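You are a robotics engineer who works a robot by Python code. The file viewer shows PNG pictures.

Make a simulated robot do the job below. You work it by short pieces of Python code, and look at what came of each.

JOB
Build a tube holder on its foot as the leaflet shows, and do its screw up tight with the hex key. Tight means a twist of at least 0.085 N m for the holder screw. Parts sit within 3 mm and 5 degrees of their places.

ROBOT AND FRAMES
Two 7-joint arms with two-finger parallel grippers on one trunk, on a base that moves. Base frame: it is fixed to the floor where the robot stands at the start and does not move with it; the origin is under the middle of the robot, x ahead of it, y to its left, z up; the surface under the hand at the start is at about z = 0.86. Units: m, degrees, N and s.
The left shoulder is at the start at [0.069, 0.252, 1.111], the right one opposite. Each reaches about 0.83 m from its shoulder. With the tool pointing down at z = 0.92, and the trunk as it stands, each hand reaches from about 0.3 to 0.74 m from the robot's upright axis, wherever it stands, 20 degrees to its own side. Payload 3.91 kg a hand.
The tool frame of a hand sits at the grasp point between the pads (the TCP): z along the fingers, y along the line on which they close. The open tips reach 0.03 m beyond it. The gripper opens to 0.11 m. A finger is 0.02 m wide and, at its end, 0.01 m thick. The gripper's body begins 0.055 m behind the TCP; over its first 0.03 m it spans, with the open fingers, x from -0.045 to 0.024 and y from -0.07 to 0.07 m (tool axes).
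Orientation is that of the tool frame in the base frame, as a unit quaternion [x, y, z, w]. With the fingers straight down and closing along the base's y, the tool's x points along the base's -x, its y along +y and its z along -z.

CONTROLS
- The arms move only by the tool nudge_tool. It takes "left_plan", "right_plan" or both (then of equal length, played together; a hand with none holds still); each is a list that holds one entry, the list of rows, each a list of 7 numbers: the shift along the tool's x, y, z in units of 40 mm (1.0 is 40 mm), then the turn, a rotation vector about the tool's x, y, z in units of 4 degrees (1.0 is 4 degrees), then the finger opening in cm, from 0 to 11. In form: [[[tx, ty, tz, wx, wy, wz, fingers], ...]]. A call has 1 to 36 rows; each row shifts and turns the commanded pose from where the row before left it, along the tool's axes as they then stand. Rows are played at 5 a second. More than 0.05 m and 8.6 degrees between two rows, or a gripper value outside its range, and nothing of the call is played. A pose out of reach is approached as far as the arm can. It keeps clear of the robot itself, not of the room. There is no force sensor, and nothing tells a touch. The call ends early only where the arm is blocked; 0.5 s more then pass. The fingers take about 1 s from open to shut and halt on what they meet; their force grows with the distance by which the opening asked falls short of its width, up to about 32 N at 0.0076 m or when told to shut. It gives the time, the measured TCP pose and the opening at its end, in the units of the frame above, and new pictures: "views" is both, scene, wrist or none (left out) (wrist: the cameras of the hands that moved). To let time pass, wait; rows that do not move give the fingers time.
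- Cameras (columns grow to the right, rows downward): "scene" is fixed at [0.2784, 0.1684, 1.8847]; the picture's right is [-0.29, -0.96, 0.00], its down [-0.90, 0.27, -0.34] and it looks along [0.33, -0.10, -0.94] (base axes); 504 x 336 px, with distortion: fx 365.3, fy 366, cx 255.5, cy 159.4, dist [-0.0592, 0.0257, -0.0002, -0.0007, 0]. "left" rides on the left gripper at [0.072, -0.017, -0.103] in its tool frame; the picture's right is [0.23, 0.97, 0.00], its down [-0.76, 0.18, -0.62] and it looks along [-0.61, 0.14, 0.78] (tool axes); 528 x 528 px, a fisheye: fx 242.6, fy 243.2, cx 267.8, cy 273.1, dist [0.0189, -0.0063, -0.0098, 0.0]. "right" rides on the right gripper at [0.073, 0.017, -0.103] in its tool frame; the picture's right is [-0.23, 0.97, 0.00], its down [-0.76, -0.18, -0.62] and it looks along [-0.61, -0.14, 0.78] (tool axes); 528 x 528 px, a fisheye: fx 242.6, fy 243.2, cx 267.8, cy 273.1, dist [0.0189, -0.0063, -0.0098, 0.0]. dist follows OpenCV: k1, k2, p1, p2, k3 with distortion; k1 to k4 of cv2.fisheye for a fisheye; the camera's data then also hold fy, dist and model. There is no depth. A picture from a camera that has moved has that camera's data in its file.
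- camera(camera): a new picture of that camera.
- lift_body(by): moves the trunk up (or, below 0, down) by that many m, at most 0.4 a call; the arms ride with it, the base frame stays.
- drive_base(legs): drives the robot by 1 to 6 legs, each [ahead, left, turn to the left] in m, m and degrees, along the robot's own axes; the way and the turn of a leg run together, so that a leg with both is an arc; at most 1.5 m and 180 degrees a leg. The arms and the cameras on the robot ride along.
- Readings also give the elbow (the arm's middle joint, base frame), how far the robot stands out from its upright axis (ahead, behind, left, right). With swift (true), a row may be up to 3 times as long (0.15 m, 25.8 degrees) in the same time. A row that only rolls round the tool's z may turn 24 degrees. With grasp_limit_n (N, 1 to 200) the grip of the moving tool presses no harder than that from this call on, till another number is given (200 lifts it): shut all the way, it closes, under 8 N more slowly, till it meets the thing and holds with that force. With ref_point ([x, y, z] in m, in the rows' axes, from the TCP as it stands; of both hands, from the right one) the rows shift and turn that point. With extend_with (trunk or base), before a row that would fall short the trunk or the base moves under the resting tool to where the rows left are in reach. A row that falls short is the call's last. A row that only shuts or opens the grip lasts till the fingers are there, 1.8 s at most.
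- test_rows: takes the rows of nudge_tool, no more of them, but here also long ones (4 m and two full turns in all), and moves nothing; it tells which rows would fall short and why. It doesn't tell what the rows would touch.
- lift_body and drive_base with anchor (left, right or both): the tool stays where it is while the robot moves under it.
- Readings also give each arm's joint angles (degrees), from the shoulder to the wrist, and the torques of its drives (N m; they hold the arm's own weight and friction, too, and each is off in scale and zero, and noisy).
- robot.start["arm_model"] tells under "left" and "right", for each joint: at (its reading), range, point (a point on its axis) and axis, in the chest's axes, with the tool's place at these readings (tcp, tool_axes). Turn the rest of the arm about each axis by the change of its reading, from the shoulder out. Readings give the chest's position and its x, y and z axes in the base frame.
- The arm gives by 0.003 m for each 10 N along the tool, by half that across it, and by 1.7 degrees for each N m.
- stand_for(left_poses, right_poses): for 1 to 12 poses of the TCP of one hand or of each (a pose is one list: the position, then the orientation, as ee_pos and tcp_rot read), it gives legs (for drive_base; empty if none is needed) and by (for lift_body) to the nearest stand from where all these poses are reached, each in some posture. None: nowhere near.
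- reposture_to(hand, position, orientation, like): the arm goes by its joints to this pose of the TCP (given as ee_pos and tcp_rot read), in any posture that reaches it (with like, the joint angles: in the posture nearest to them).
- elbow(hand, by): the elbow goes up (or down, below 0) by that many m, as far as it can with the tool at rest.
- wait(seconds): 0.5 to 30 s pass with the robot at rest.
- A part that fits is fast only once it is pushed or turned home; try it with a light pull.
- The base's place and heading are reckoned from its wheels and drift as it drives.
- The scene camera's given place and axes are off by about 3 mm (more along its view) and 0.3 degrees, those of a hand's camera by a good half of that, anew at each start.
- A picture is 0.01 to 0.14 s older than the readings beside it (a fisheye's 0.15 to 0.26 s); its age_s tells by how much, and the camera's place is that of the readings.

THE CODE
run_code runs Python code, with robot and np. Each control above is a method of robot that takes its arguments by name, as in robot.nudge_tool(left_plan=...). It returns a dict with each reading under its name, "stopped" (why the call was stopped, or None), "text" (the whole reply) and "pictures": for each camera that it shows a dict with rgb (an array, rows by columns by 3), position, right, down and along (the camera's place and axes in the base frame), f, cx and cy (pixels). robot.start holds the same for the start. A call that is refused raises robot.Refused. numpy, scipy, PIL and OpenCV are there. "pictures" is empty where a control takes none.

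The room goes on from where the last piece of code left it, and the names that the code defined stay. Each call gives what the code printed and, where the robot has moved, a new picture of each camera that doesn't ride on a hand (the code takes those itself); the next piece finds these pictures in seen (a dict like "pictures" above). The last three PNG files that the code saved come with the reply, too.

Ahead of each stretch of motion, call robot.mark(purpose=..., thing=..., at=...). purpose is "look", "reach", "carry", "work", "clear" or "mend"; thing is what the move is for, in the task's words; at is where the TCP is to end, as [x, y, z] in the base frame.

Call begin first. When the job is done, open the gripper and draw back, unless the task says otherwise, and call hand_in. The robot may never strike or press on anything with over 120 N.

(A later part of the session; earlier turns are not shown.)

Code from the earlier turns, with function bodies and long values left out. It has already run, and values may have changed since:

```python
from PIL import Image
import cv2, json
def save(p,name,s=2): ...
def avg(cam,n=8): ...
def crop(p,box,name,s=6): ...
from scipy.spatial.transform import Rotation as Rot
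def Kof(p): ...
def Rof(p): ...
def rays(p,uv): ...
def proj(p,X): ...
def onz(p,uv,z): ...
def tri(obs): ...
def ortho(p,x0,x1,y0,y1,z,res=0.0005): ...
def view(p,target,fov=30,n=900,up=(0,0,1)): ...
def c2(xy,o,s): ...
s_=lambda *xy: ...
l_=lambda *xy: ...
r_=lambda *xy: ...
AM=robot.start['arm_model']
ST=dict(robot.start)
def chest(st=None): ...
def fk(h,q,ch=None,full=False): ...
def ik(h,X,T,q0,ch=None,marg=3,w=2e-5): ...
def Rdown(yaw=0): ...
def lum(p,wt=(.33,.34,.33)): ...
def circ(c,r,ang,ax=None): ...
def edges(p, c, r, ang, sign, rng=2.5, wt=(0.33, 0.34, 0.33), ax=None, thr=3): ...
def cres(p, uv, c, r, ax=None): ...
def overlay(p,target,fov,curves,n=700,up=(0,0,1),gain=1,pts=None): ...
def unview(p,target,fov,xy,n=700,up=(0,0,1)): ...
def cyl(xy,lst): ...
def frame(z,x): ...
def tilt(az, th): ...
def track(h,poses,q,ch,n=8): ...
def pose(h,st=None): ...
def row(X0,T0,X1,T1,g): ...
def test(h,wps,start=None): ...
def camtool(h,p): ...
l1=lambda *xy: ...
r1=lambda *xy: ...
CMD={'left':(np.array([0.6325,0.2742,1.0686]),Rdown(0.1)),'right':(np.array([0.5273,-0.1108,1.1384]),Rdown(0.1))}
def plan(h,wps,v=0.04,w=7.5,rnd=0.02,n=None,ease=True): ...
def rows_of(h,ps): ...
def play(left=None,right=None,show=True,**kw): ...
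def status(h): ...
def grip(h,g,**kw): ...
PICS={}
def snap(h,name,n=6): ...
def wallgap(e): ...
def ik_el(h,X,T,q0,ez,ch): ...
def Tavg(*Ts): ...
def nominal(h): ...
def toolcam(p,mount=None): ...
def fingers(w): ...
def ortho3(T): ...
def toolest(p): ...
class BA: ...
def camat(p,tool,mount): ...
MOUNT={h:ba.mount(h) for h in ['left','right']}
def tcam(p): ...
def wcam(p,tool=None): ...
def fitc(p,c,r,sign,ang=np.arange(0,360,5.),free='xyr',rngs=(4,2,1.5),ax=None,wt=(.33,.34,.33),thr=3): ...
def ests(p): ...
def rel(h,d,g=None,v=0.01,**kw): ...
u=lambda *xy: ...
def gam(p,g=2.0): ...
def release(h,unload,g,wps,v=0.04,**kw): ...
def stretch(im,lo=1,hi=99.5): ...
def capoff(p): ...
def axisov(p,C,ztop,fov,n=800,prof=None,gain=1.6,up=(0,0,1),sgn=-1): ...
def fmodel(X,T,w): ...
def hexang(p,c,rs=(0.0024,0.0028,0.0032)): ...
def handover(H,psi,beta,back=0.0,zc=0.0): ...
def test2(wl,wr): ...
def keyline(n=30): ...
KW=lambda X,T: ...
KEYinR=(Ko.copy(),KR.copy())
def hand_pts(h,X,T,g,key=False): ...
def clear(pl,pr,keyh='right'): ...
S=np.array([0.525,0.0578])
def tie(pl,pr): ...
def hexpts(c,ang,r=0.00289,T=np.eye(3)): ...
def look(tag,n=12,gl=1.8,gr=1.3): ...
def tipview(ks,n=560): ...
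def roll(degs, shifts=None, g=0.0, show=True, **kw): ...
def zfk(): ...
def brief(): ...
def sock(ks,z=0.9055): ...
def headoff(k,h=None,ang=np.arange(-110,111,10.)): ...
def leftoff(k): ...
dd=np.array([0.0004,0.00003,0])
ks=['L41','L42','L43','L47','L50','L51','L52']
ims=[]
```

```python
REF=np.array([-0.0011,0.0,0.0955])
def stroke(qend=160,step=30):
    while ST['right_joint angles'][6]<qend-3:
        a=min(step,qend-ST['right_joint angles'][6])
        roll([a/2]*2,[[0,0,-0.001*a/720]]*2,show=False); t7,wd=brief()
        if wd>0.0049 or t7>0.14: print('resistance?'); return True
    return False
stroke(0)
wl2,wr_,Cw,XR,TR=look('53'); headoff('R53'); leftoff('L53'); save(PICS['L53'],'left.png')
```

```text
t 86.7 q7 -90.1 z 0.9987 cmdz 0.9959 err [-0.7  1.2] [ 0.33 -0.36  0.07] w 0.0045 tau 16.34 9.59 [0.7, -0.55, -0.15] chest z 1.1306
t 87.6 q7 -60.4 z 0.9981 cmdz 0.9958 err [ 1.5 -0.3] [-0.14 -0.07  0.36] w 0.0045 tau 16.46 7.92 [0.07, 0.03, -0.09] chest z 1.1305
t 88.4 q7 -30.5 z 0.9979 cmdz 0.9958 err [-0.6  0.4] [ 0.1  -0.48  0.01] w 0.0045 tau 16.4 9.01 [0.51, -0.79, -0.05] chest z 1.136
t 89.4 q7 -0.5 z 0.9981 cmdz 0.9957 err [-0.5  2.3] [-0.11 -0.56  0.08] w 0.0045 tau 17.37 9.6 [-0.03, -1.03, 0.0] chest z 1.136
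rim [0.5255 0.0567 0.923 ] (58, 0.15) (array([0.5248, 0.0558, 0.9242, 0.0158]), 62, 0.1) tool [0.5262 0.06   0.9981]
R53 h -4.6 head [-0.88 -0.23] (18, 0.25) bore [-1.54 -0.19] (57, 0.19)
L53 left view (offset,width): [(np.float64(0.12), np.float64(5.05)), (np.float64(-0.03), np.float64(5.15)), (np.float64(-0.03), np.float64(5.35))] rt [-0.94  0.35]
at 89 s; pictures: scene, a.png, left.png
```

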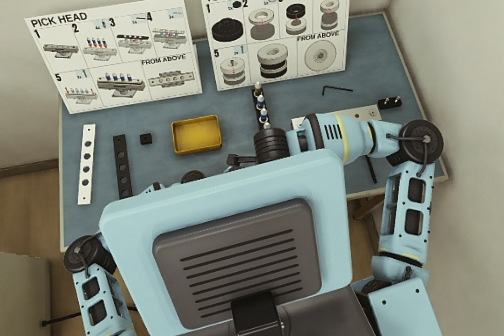

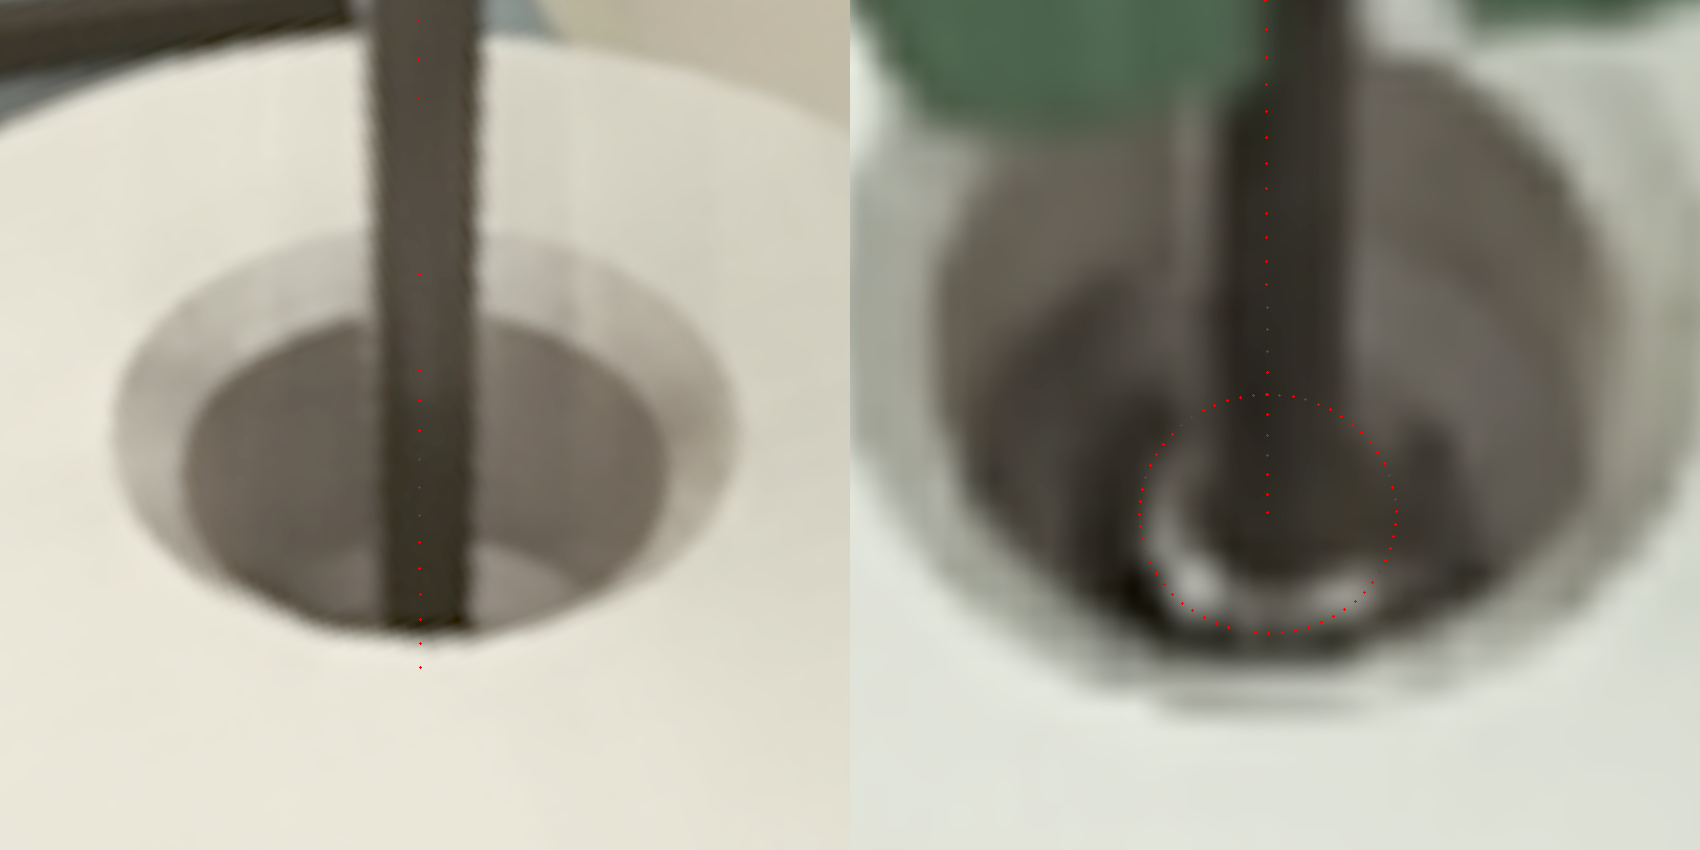

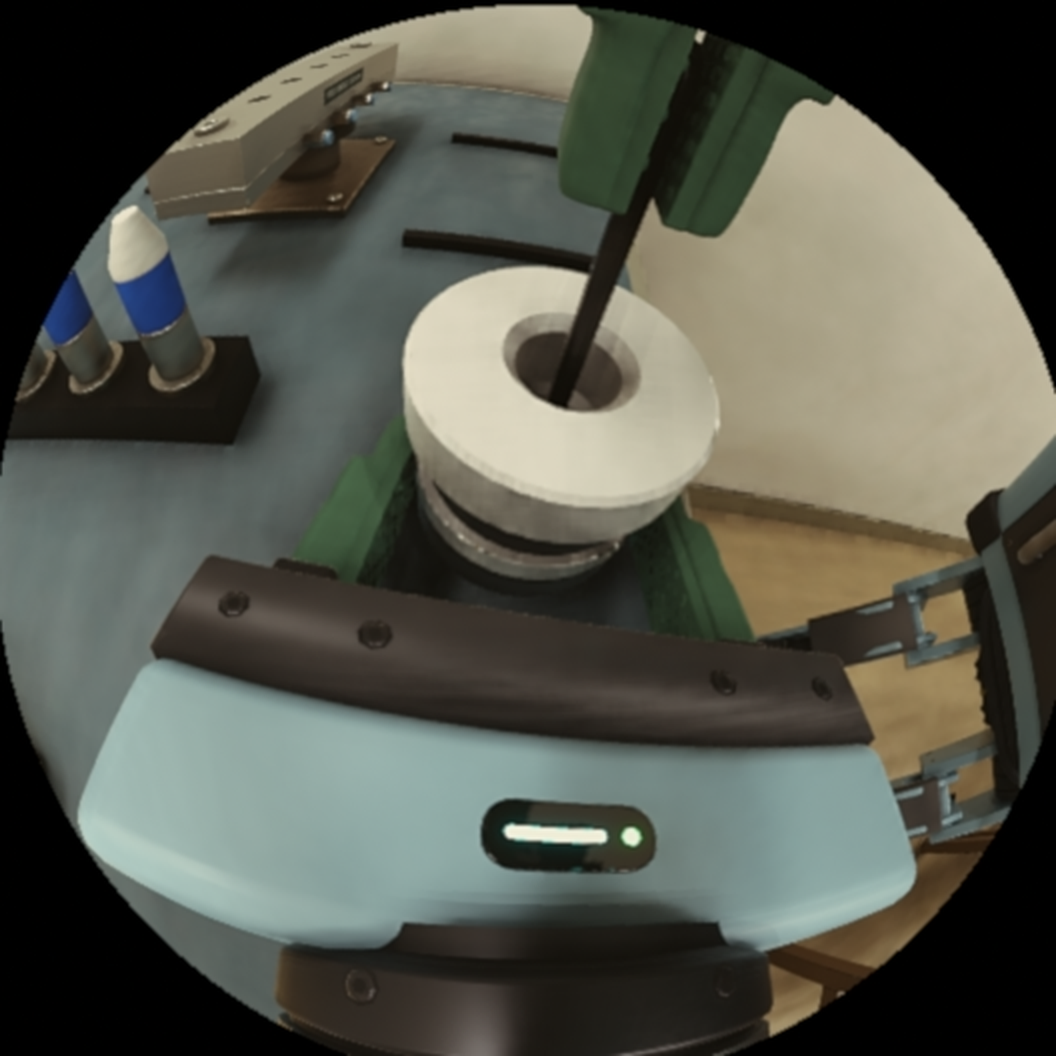

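```python
def jaxes(h,q):
    m=AM[h]; R=np.eye(3); t=np.zeros(3); out=[]; cp_,cR_=chest()
    for i in range(7):
        a=np.array(m['axis'][i]); a=a/np.linalg.norm(a); p=np.array(m['point'][i]); out.append((cp_+cR_@(R@p+t),cR_@R@a))
        Ri=Rot.from_rotvec(a*np.radians(q[i]-m['at'][i])).as_matrix(); t=t+R@(p-Ri@p); R=R@Ri
    return out
TAU0=np.array([19.0,0.2,10.9,-1.2,0.16,-0.03,-0.07])
def force():
    X,T=pose('right'); tp=X+T@REF; J=np.array([np.cross(a,tp-p) for p,a in jaxes('right',ST['right_joint angles'])])
    sg=np.array([.5,.5,.5,.5,.1,.1,1e3]); return np.linalg.lstsq(J/sg[:,None],(np.array(ST['right_joint torques'])-TAU0)/sg,rcond=None)[0]
print(force())
def stroke(qend=160,step=30,fz=-7):
    while ST['right_joint angles'][6]<qend-3:
        a=min(step,qend-ST['right_joint angles'][6]); F_=force(); d=np.r_[-0.00017*F_[:2],-0.001*a/360+np.clip((fz-F_[2])*0.00008,-.0003,.0003)]
        d=d*min(1,0.0013/np.linalg.norm(d))
        roll([a/2]*2,[d/2]*2,show=False); t7,wd=brief(); print('    F',force().round(1))
        if wd>0.0049 or t7>0.14: print('resistance?'); return True
    return False
stroke(163)
wl2,wr_,Cw,XR,TR=look('54'); headoff('R54'); leftoff('L54'); save(PICS['L54'],'left.png')
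```

```text
[ 1.0673  3.2958 -5.9863]
t 90.2 q7 29.0 z 0.9978 cmdz 0.9955 err [-1.   2.5] [-0.31 -0.16 -0.  ] w 0.0045 tau 16.36 8.99 [0.08, -0.43, -0.06] chest z 1.1348
    F [ 0.4  1.2 -7.6]
t 91.1 q7 58.5 z 0.9974 cmdz 0.9955 err [-1.   1.7] [-0.2  -0.16 -0.01] w 0.0045 tau 17.64 9.55 [0.22, -0.1, -0.01] chest z 1.1385
    F [-0.2  0.3 -4. ]
t 92.0 q7 88.3 z 0.9981 cmdz 0.9951 err [-1.3 -0.2] [ 0.23 -0.01 -0.04] w 0.0045 tau 16.72 9.74 [-0.28, 0.26, -0.02] chest z 1.1384
    F [ 1.4 -1.2 -5.5]
t 92.9 q7 118.1 z 0.9978 cmdz 0.9949 err [-0.7  0.1] [-0.04 -0.11  0.  ] w 0.0045 tau 16.41 8.37 [-0.12, -0.04, 0.01] chest z 1.1363
    F [ 0.8 -0.  -8.3]
t 93.7 q7 148.2 z 0.9975 cmdz 0.9950 err [0.3 1.4] [-0.06 -0.1   0.17] w 0.0045 tau 16.08 7.74 [0.32, 0.39, -0.01] chest z 1.1397
    F [-0.8 -1.3 -8.2]
t 94.5 q7 162.7 z 0.9974 cmdz 0.9950 err [0.5 1.1] [-0.07 -0.09  0.12] w 0.0045 tau 15.77 8.72 [-0.3, -0.06, -0.09] chest z 1.1397
    F [ 1.7 -0.1 -8.9]
rim [0.5266 0.0581 0.923 ] (58, 0.1) (array([0.5254, 0.0558, 0.9243, 0.0158]), 61, 0.12) tool [0.527  0.057  0.9973]
R54 h -5.4 head [-0.94  0.04] (22, 0.15) bore [-0.07  0.38] (57, 0.2)
L54 left view (offset,width): [(np.float64(-0.05), np.float64(5.5)), (np.float64(-0.03), np.float64(5.35)), (np.float64(-0.03), np.float64(5.45))] rt [-0.94  0.35]
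at 94 s; pictures: scene, a.png, left.png
```

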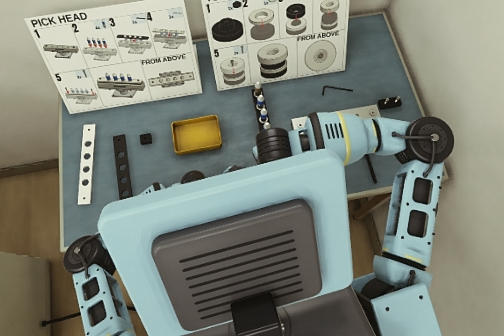

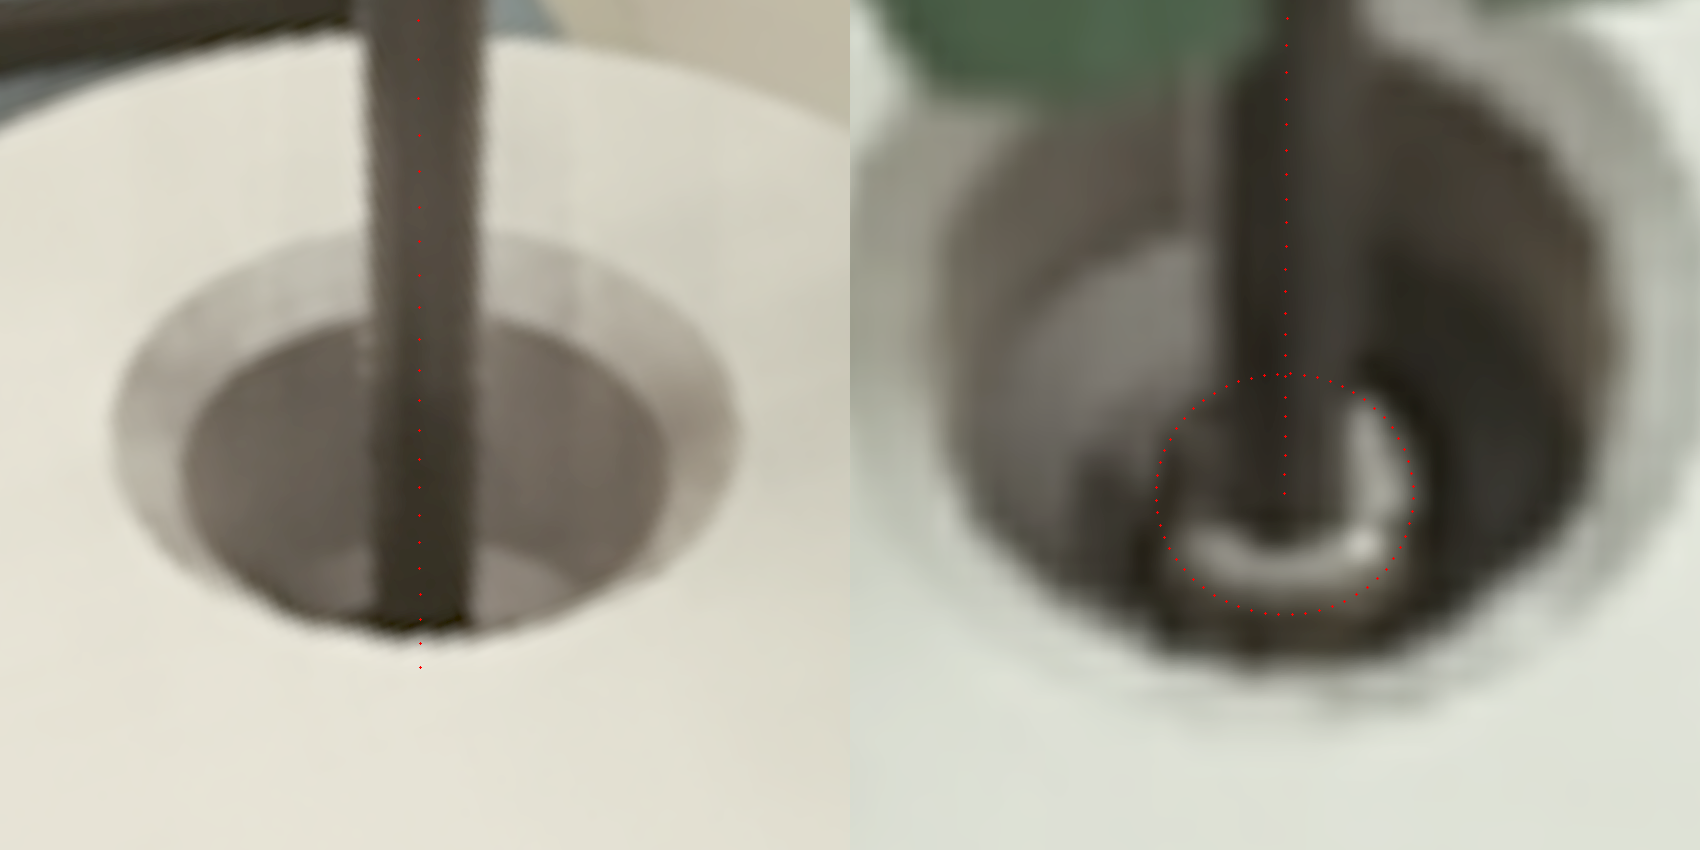

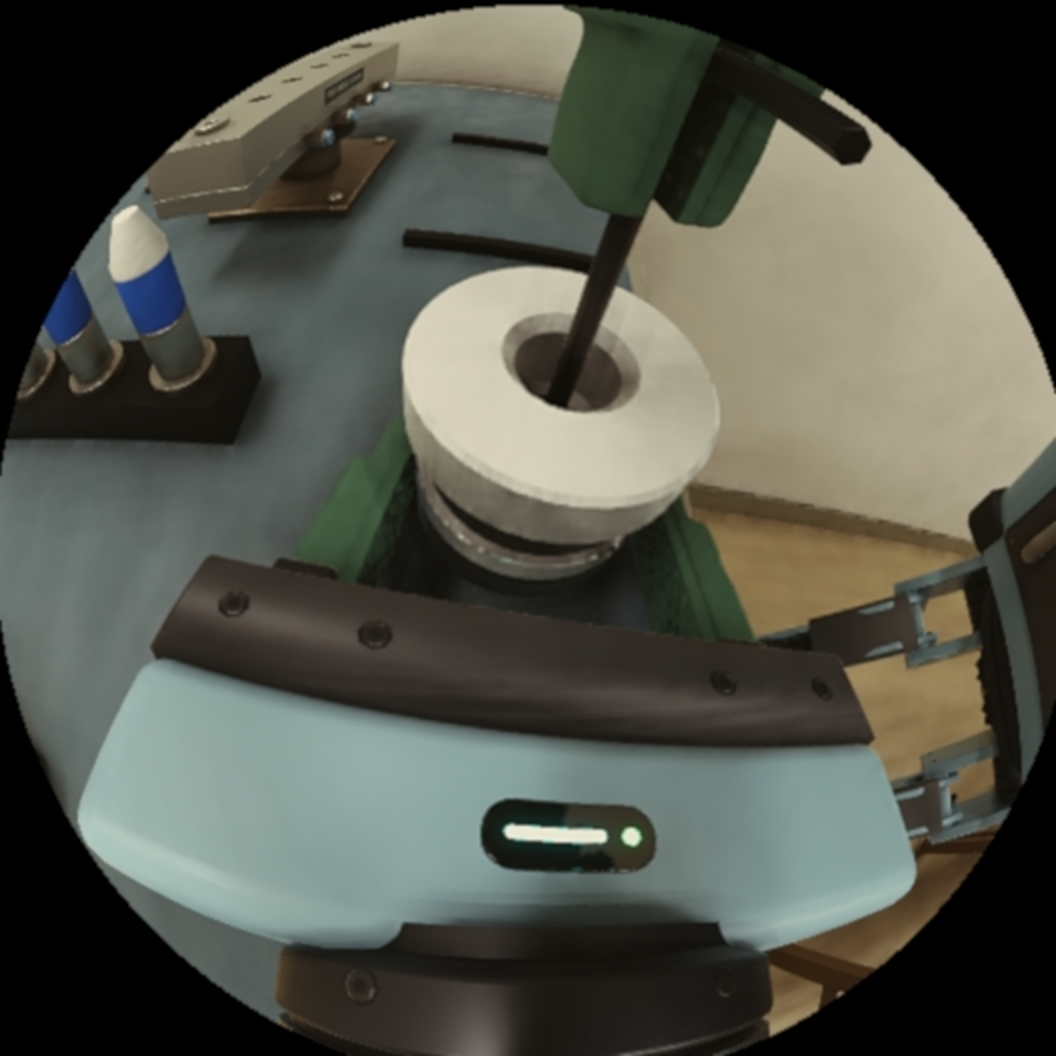

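```python
def tipcmd(): return CMD['right'][0]+CMD['right'][1]@REF
print(tipcmd(),CMD['right'][0])
def unwind(total=304,up=0.0085):
    n=int(np.ceil((total-4)/23.)); roll([-2,-2]+[-(total-4)/n]*n,[[0,0,up*.5],[0,0,up*.5]]+[[0,0,0]]*n,show=False); brief(); print(force())
unwind()
wl2,wr_,Cw,XR,TR=look('55'); ZC=1.0015; headoff('R55'); leftoff('L55'); tipview(['R51','R55'])
```

```text
[0.5265 0.0569 0.8995] [0.5267 0.0559 0.995 ]
t 98.1 q7 -139.6 z 1.0044 cmdz 1.0035 err [-0.1  1.8] [-0.08  0.21 -0.08] w 0.0045 tau 18.43 10.82 [0.07, -0.05, -0.12] chest z 1.1371
[ 0.2932  0.1051 -1.2152]
rim [0.5282 0.0588 0.923 ] (61, 0.09) (array([0.5251, 0.0557, 0.9251, 0.0158]), 60, 0.1) tool [0.5258 0.058  1.004 ]
R55 h 2.5 head [-1.64 -0.29] (23, 0.12) bore [-1.9  -1.02] (57, 0.1)
L55 left view (offset,width): [(np.float64(1.07), np.float64(5.35)), (np.float64(1.07), np.float64(5.35)), (np.float64(1.1), np.float64(5.4))] rt [-0.93  0.36]
at 98 s; pictures: scene, a.png, b.png
```

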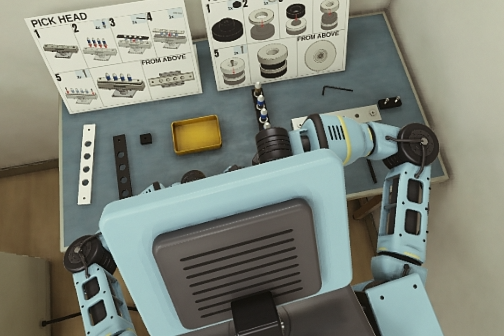

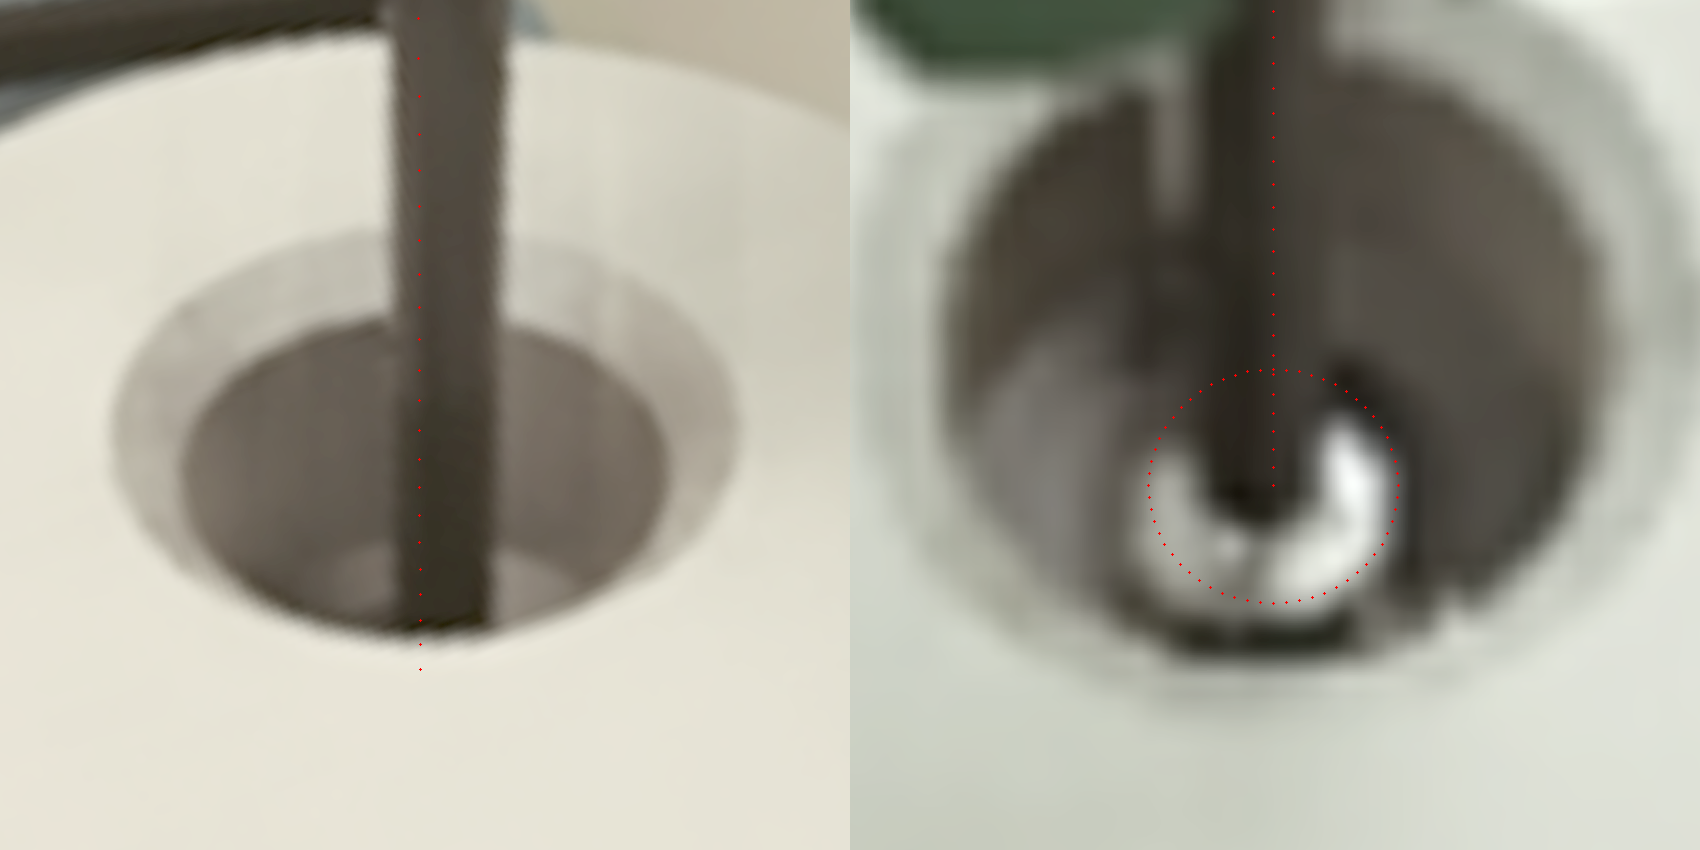

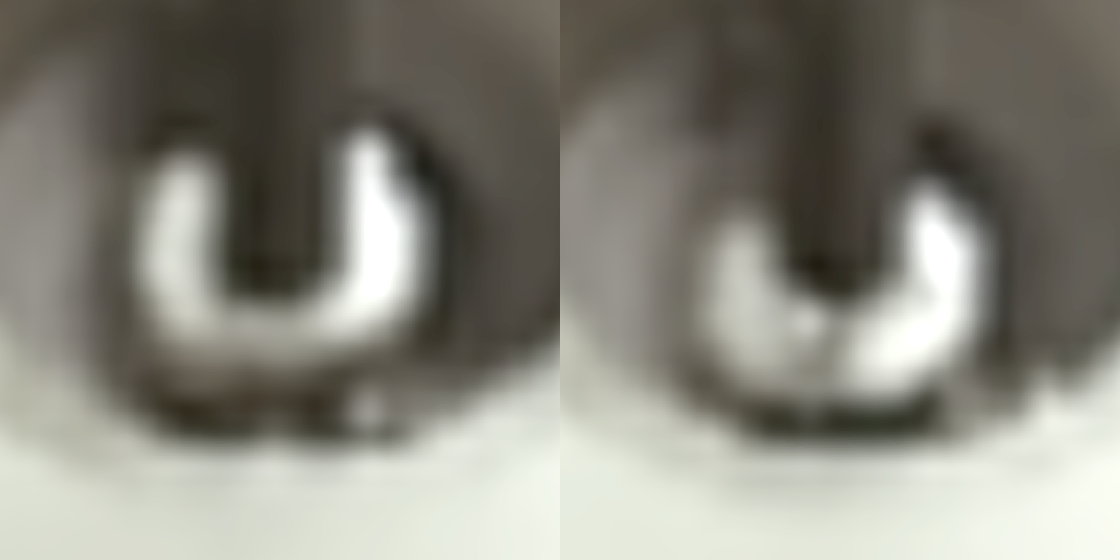

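```python
def keyworld(X,T,dz=0): return X+(KEYinR[0]+keyline()@KEYinR[1].T)@T.T+[0,0,dz]
def leftpanel(tag):
    pl,pr=PICS['L'+tag],PICS['R'+tag]; w=wcam(pl); X,T=toolest(pr)
    fl=fitc(w,[S[0],S[1]-0.001,0.924],0.0158,1,ang=np.r_[np.arange(-65,250,5.)],free='xy',rngs=(4,2,1.5),thr=0.8)[0][:3]
    X=np.r_[fl[:2]-(T@[-0.0003,0,0])[:2],X[2]]
    im=overlay(w,[fl[0],fl[1],0.975],44,fmodel(X,T,0.005)+[keyworld(X,T)],560,gain=1.8); return im
ims=[leftpanel(t) for t in ['50','52','54','55']]
def rpanel(tag):
    w=wcam(PICS['R'+tag]); a0=np.degrees(np.arctan2(w['position'][1]-S[1],w['position'][0]-S[0]))
    c=fitc(w,[S[0],S[1],0.920],0.0125,1,ang=a0+np.arange(-150,151,5.),free='xy',rngs=(3,2,1.5),thr=1.0)[0][:3]
    return overlay(w,[c[0],c[1],0.908],7,cyl(c[:2],[(.005,.906),(.0125,.92)]),560,gain=1.6)
ims2=[rpanel(t) for t in ['49','52','54','55']]
Image.fromarray(np.vstack([np.hstack(ims),np.hstack(ims2)])).resize((1792,896)).save('a.png')
```

```text
at 98 s; pictures: a.png
```

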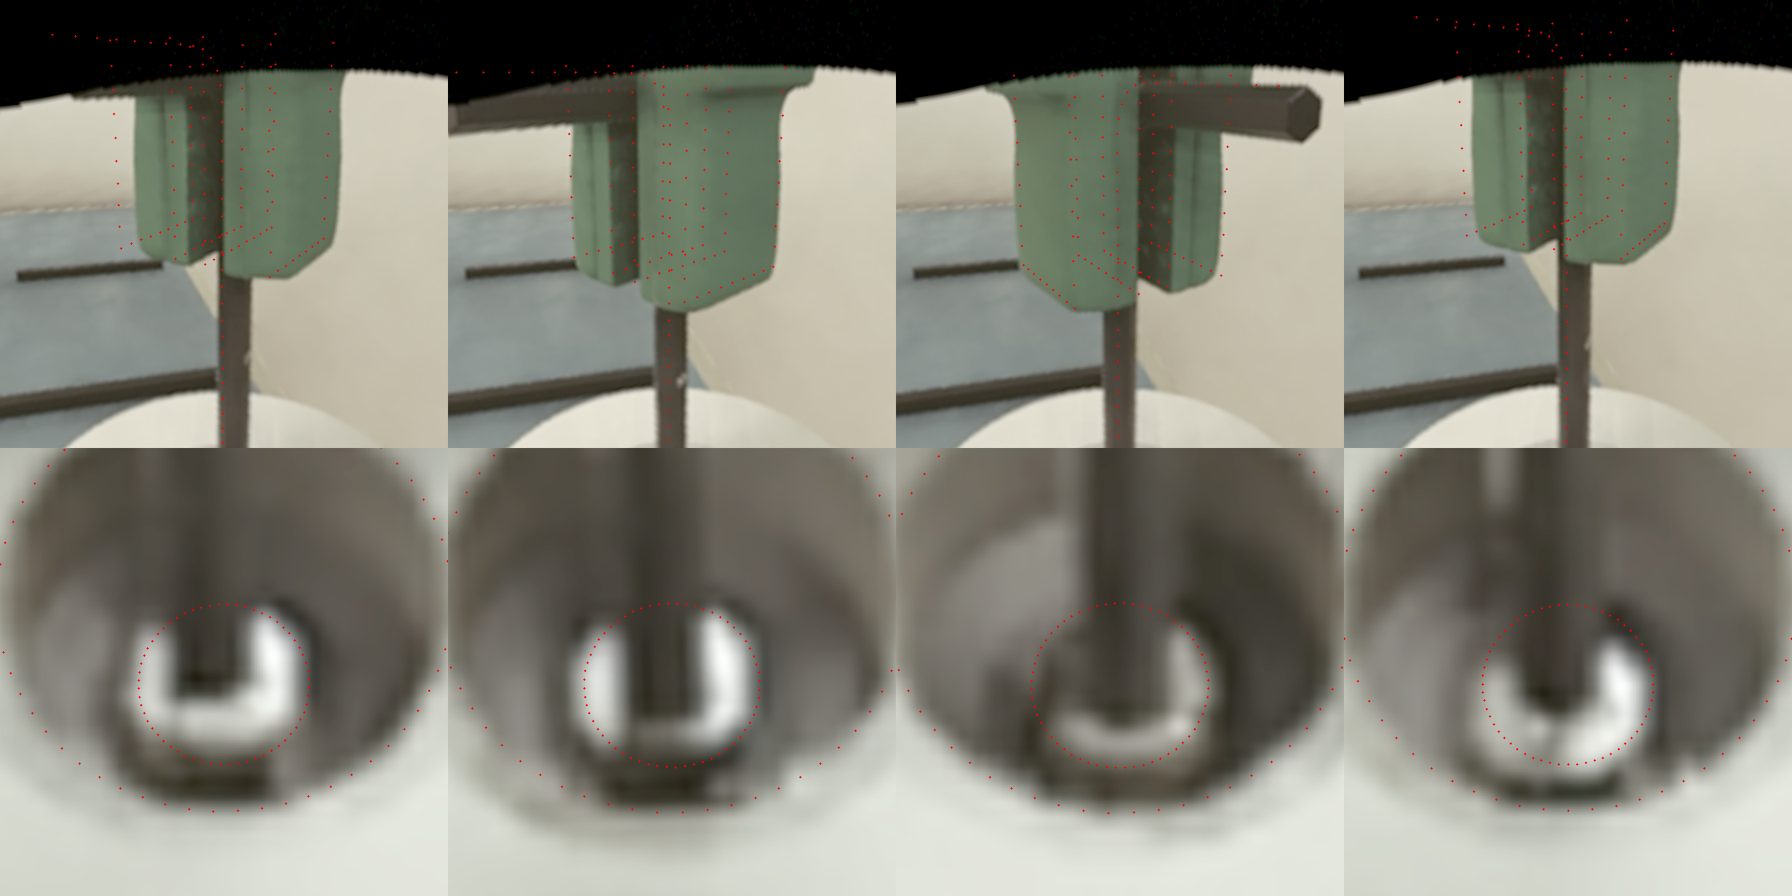

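```python
dd=np.array([0.00025,0.00007,0])
roll([0,0,3,3,-4,-4,2],[dd+[0,0,-0.003],dd+[0,0,-0.0022],dd,dd,dd,dd*0.5,dd*0],show=False); brief(); print(force())
wl2,wr_,Cw,XR,TR=look('56'); headoff('R56'); leftoff('L56')
Image.fromarray(np.hstack([leftpanel('55'),leftpanel('56'),rpanel('56')])).save('b.png')
```

```text
t 99.7 q7 -139.9 z 1.0005 cmdz 0.9983 err [0.5 2. ] [ 0.    0.62 -0.23] w 0.0045 tau 18.62 10.26 [-0.53, -0.5, 0.03] chest z 1.1371
[ 2.565   1.3622 -3.2523]
rim [0.5281 0.0575 0.923 ] (61, 0.18) (array([0.5253, 0.0557, 0.9251, 0.0158]), 60, 0.12) tool [0.5274 0.0581 1.0002]
R56 h -1.3 head [-0.29  0.11] (23, 0.1) bore [-0.53 -0.8 ] (57, 0.1)
L56 left view (offset,width): [(np.float64(0.62), np.float64(5.35)), (np.float64(0.57), np.float64(5.35)), (np.float64(0.5), np.float64(5.4))] rt [-0.93  0.36]
at 100 s; pictures: scene, a.png, b.png
```

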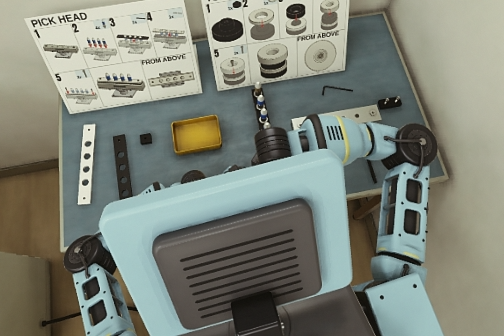

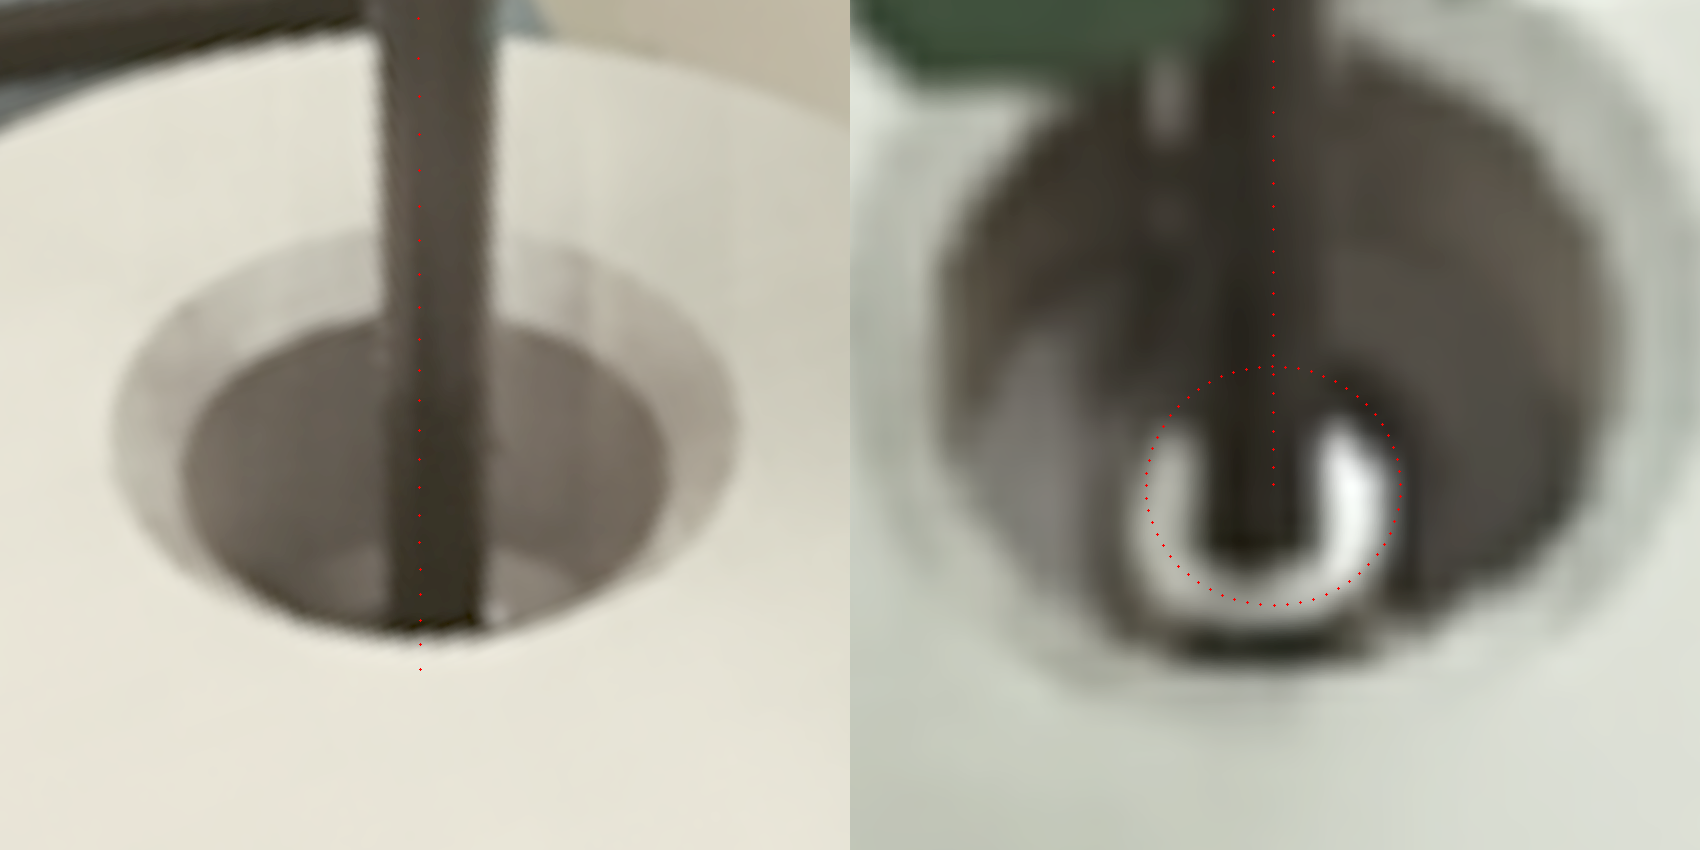

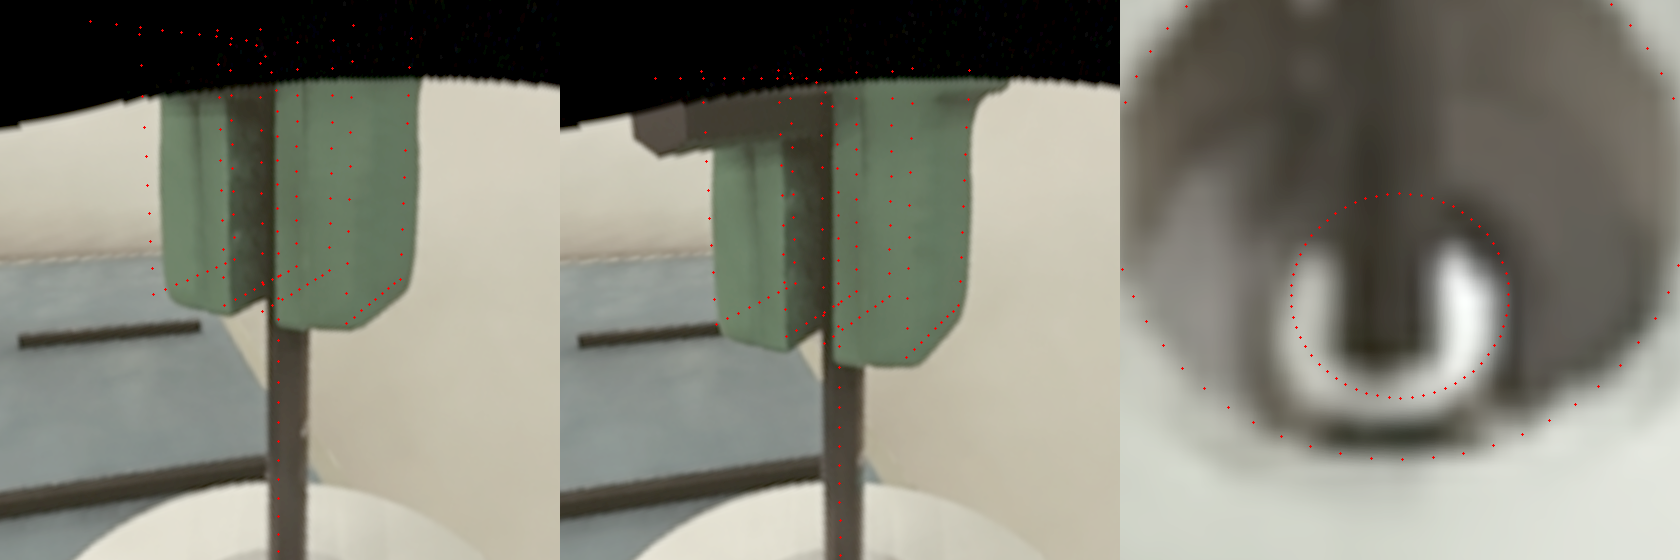

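```python
XL0,TL0=toolest(PICS['L40'])
for k in ['L40','L43','L46','L50','L52','L53','L54','L55','L56']:
    w=camat(PICS[k],(XL0,TL0),MOUNT['left'])
    f=fitc(w,[0.5243,0.0562,0.9242],0.0158,1,ang=np.r_[np.arange(-65,250,5.)],free='xy',rngs=(3,2,1.5),thr=0.8)
    f2=fitc(w,[0.5243,0.0562,0.9225],0.0372,-1,ang=np.r_[np.arange(-90,-20,3.),np.arange(150,230,3.)],free='xy',rngs=(3,2,1.5),thr=2)
    print(k,f[0][:2]*1000,f2[0][:2]*1000,f2[1:3])
a=[Image.fromarray(PICS[k]['rgb']).crop((170,110,380,310)).resize((840,800),Image.BICUBIC) for k in ('L54','L55')]
Image.fromarray((255*(np.hstack([np.array(x) for x in a])/255.)**.6).astype(np.uint8)).save('a.png')
```

```text
L40 [524.3269  56.2317] [524.2631  55.8169] (51, 0.37)
L43 [524.32    56.1585] [524.1831  55.8306] (50, 0.3)
L46 [524.3828  56.2256] [524.2944  55.8767] (51, 0.29)
L50 [524.3685  56.1707] [524.2651  55.9043] (50, 0.3)
L52 [524.3641  56.1451] [524.2929  55.9175] (51, 0.3)
L53 [524.3721  56.1641] [524.2875  55.9704] (49, 0.29)
L54 [524.4927  56.2822] [524.4178  56.0717] (51, 0.29)
L55 [524.4418  56.2147] [524.4157  56.1006] (50, 0.29)
L56 [524.4541  56.2185] [524.433   56.1298] (50, 0.28)
at 100 s; pictures: a.png
```

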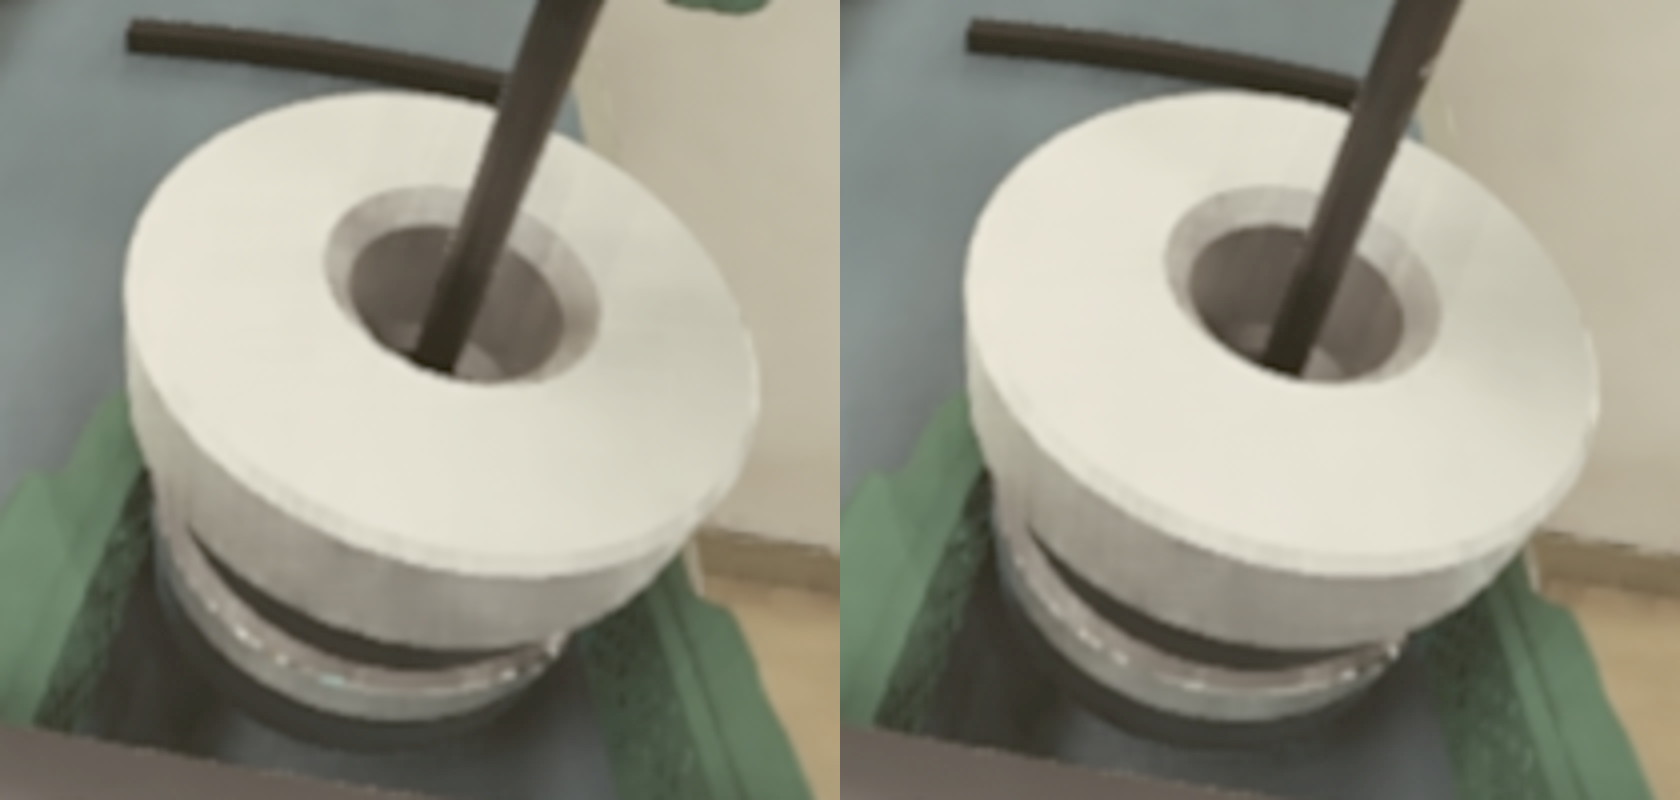

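```python
dd=np.array([-0.0003,-0.00015,0])
roll([-2,2,3],[dd+[0,0,-0.0015],dd+[0,0,-0.0015],[0,0,-0.0007]],show=False); brief(); print(force())
wl2,wr_,Cw,XR,TR=look('57'); headoff('R57'); leftoff('L57')
Image.fromarray(np.hstack([leftpanel('51'),leftpanel('57'),rpanel('57')])).save('b.png')
```

```text
t 100.6 q7 -136.7 z 0.9980 cmdz 0.9946 err [-1.9  2.4] [ 0.18  0.19 -0.3 ] w 0.0045 tau 17.12 9.18 [0.05, -0.27, -0.09] chest z 1.1372
[ 0.4349  0.7301 -5.9139]
rim [0.5274 0.0583 0.923 ] (59, 0.18) (array([0.5253, 0.0557, 0.9251, 0.0158]), 60, 0.1) tool [0.5256 0.0587 0.998 ]
R57 h -3.5 head [-0.55 -0.04] (23, 0.19) bore [-0.65 -0.91] (56, 0.1)
L57 left view (offset,width): [(np.float64(0.67), np.float64(5.45)), (np.float64(0.7), np.float64(5.4)), (np.float64(0.7), np.float64(5.5))] rt [-0.93  0.36]
at 101 s; pictures: scene, a.png, b.png
```

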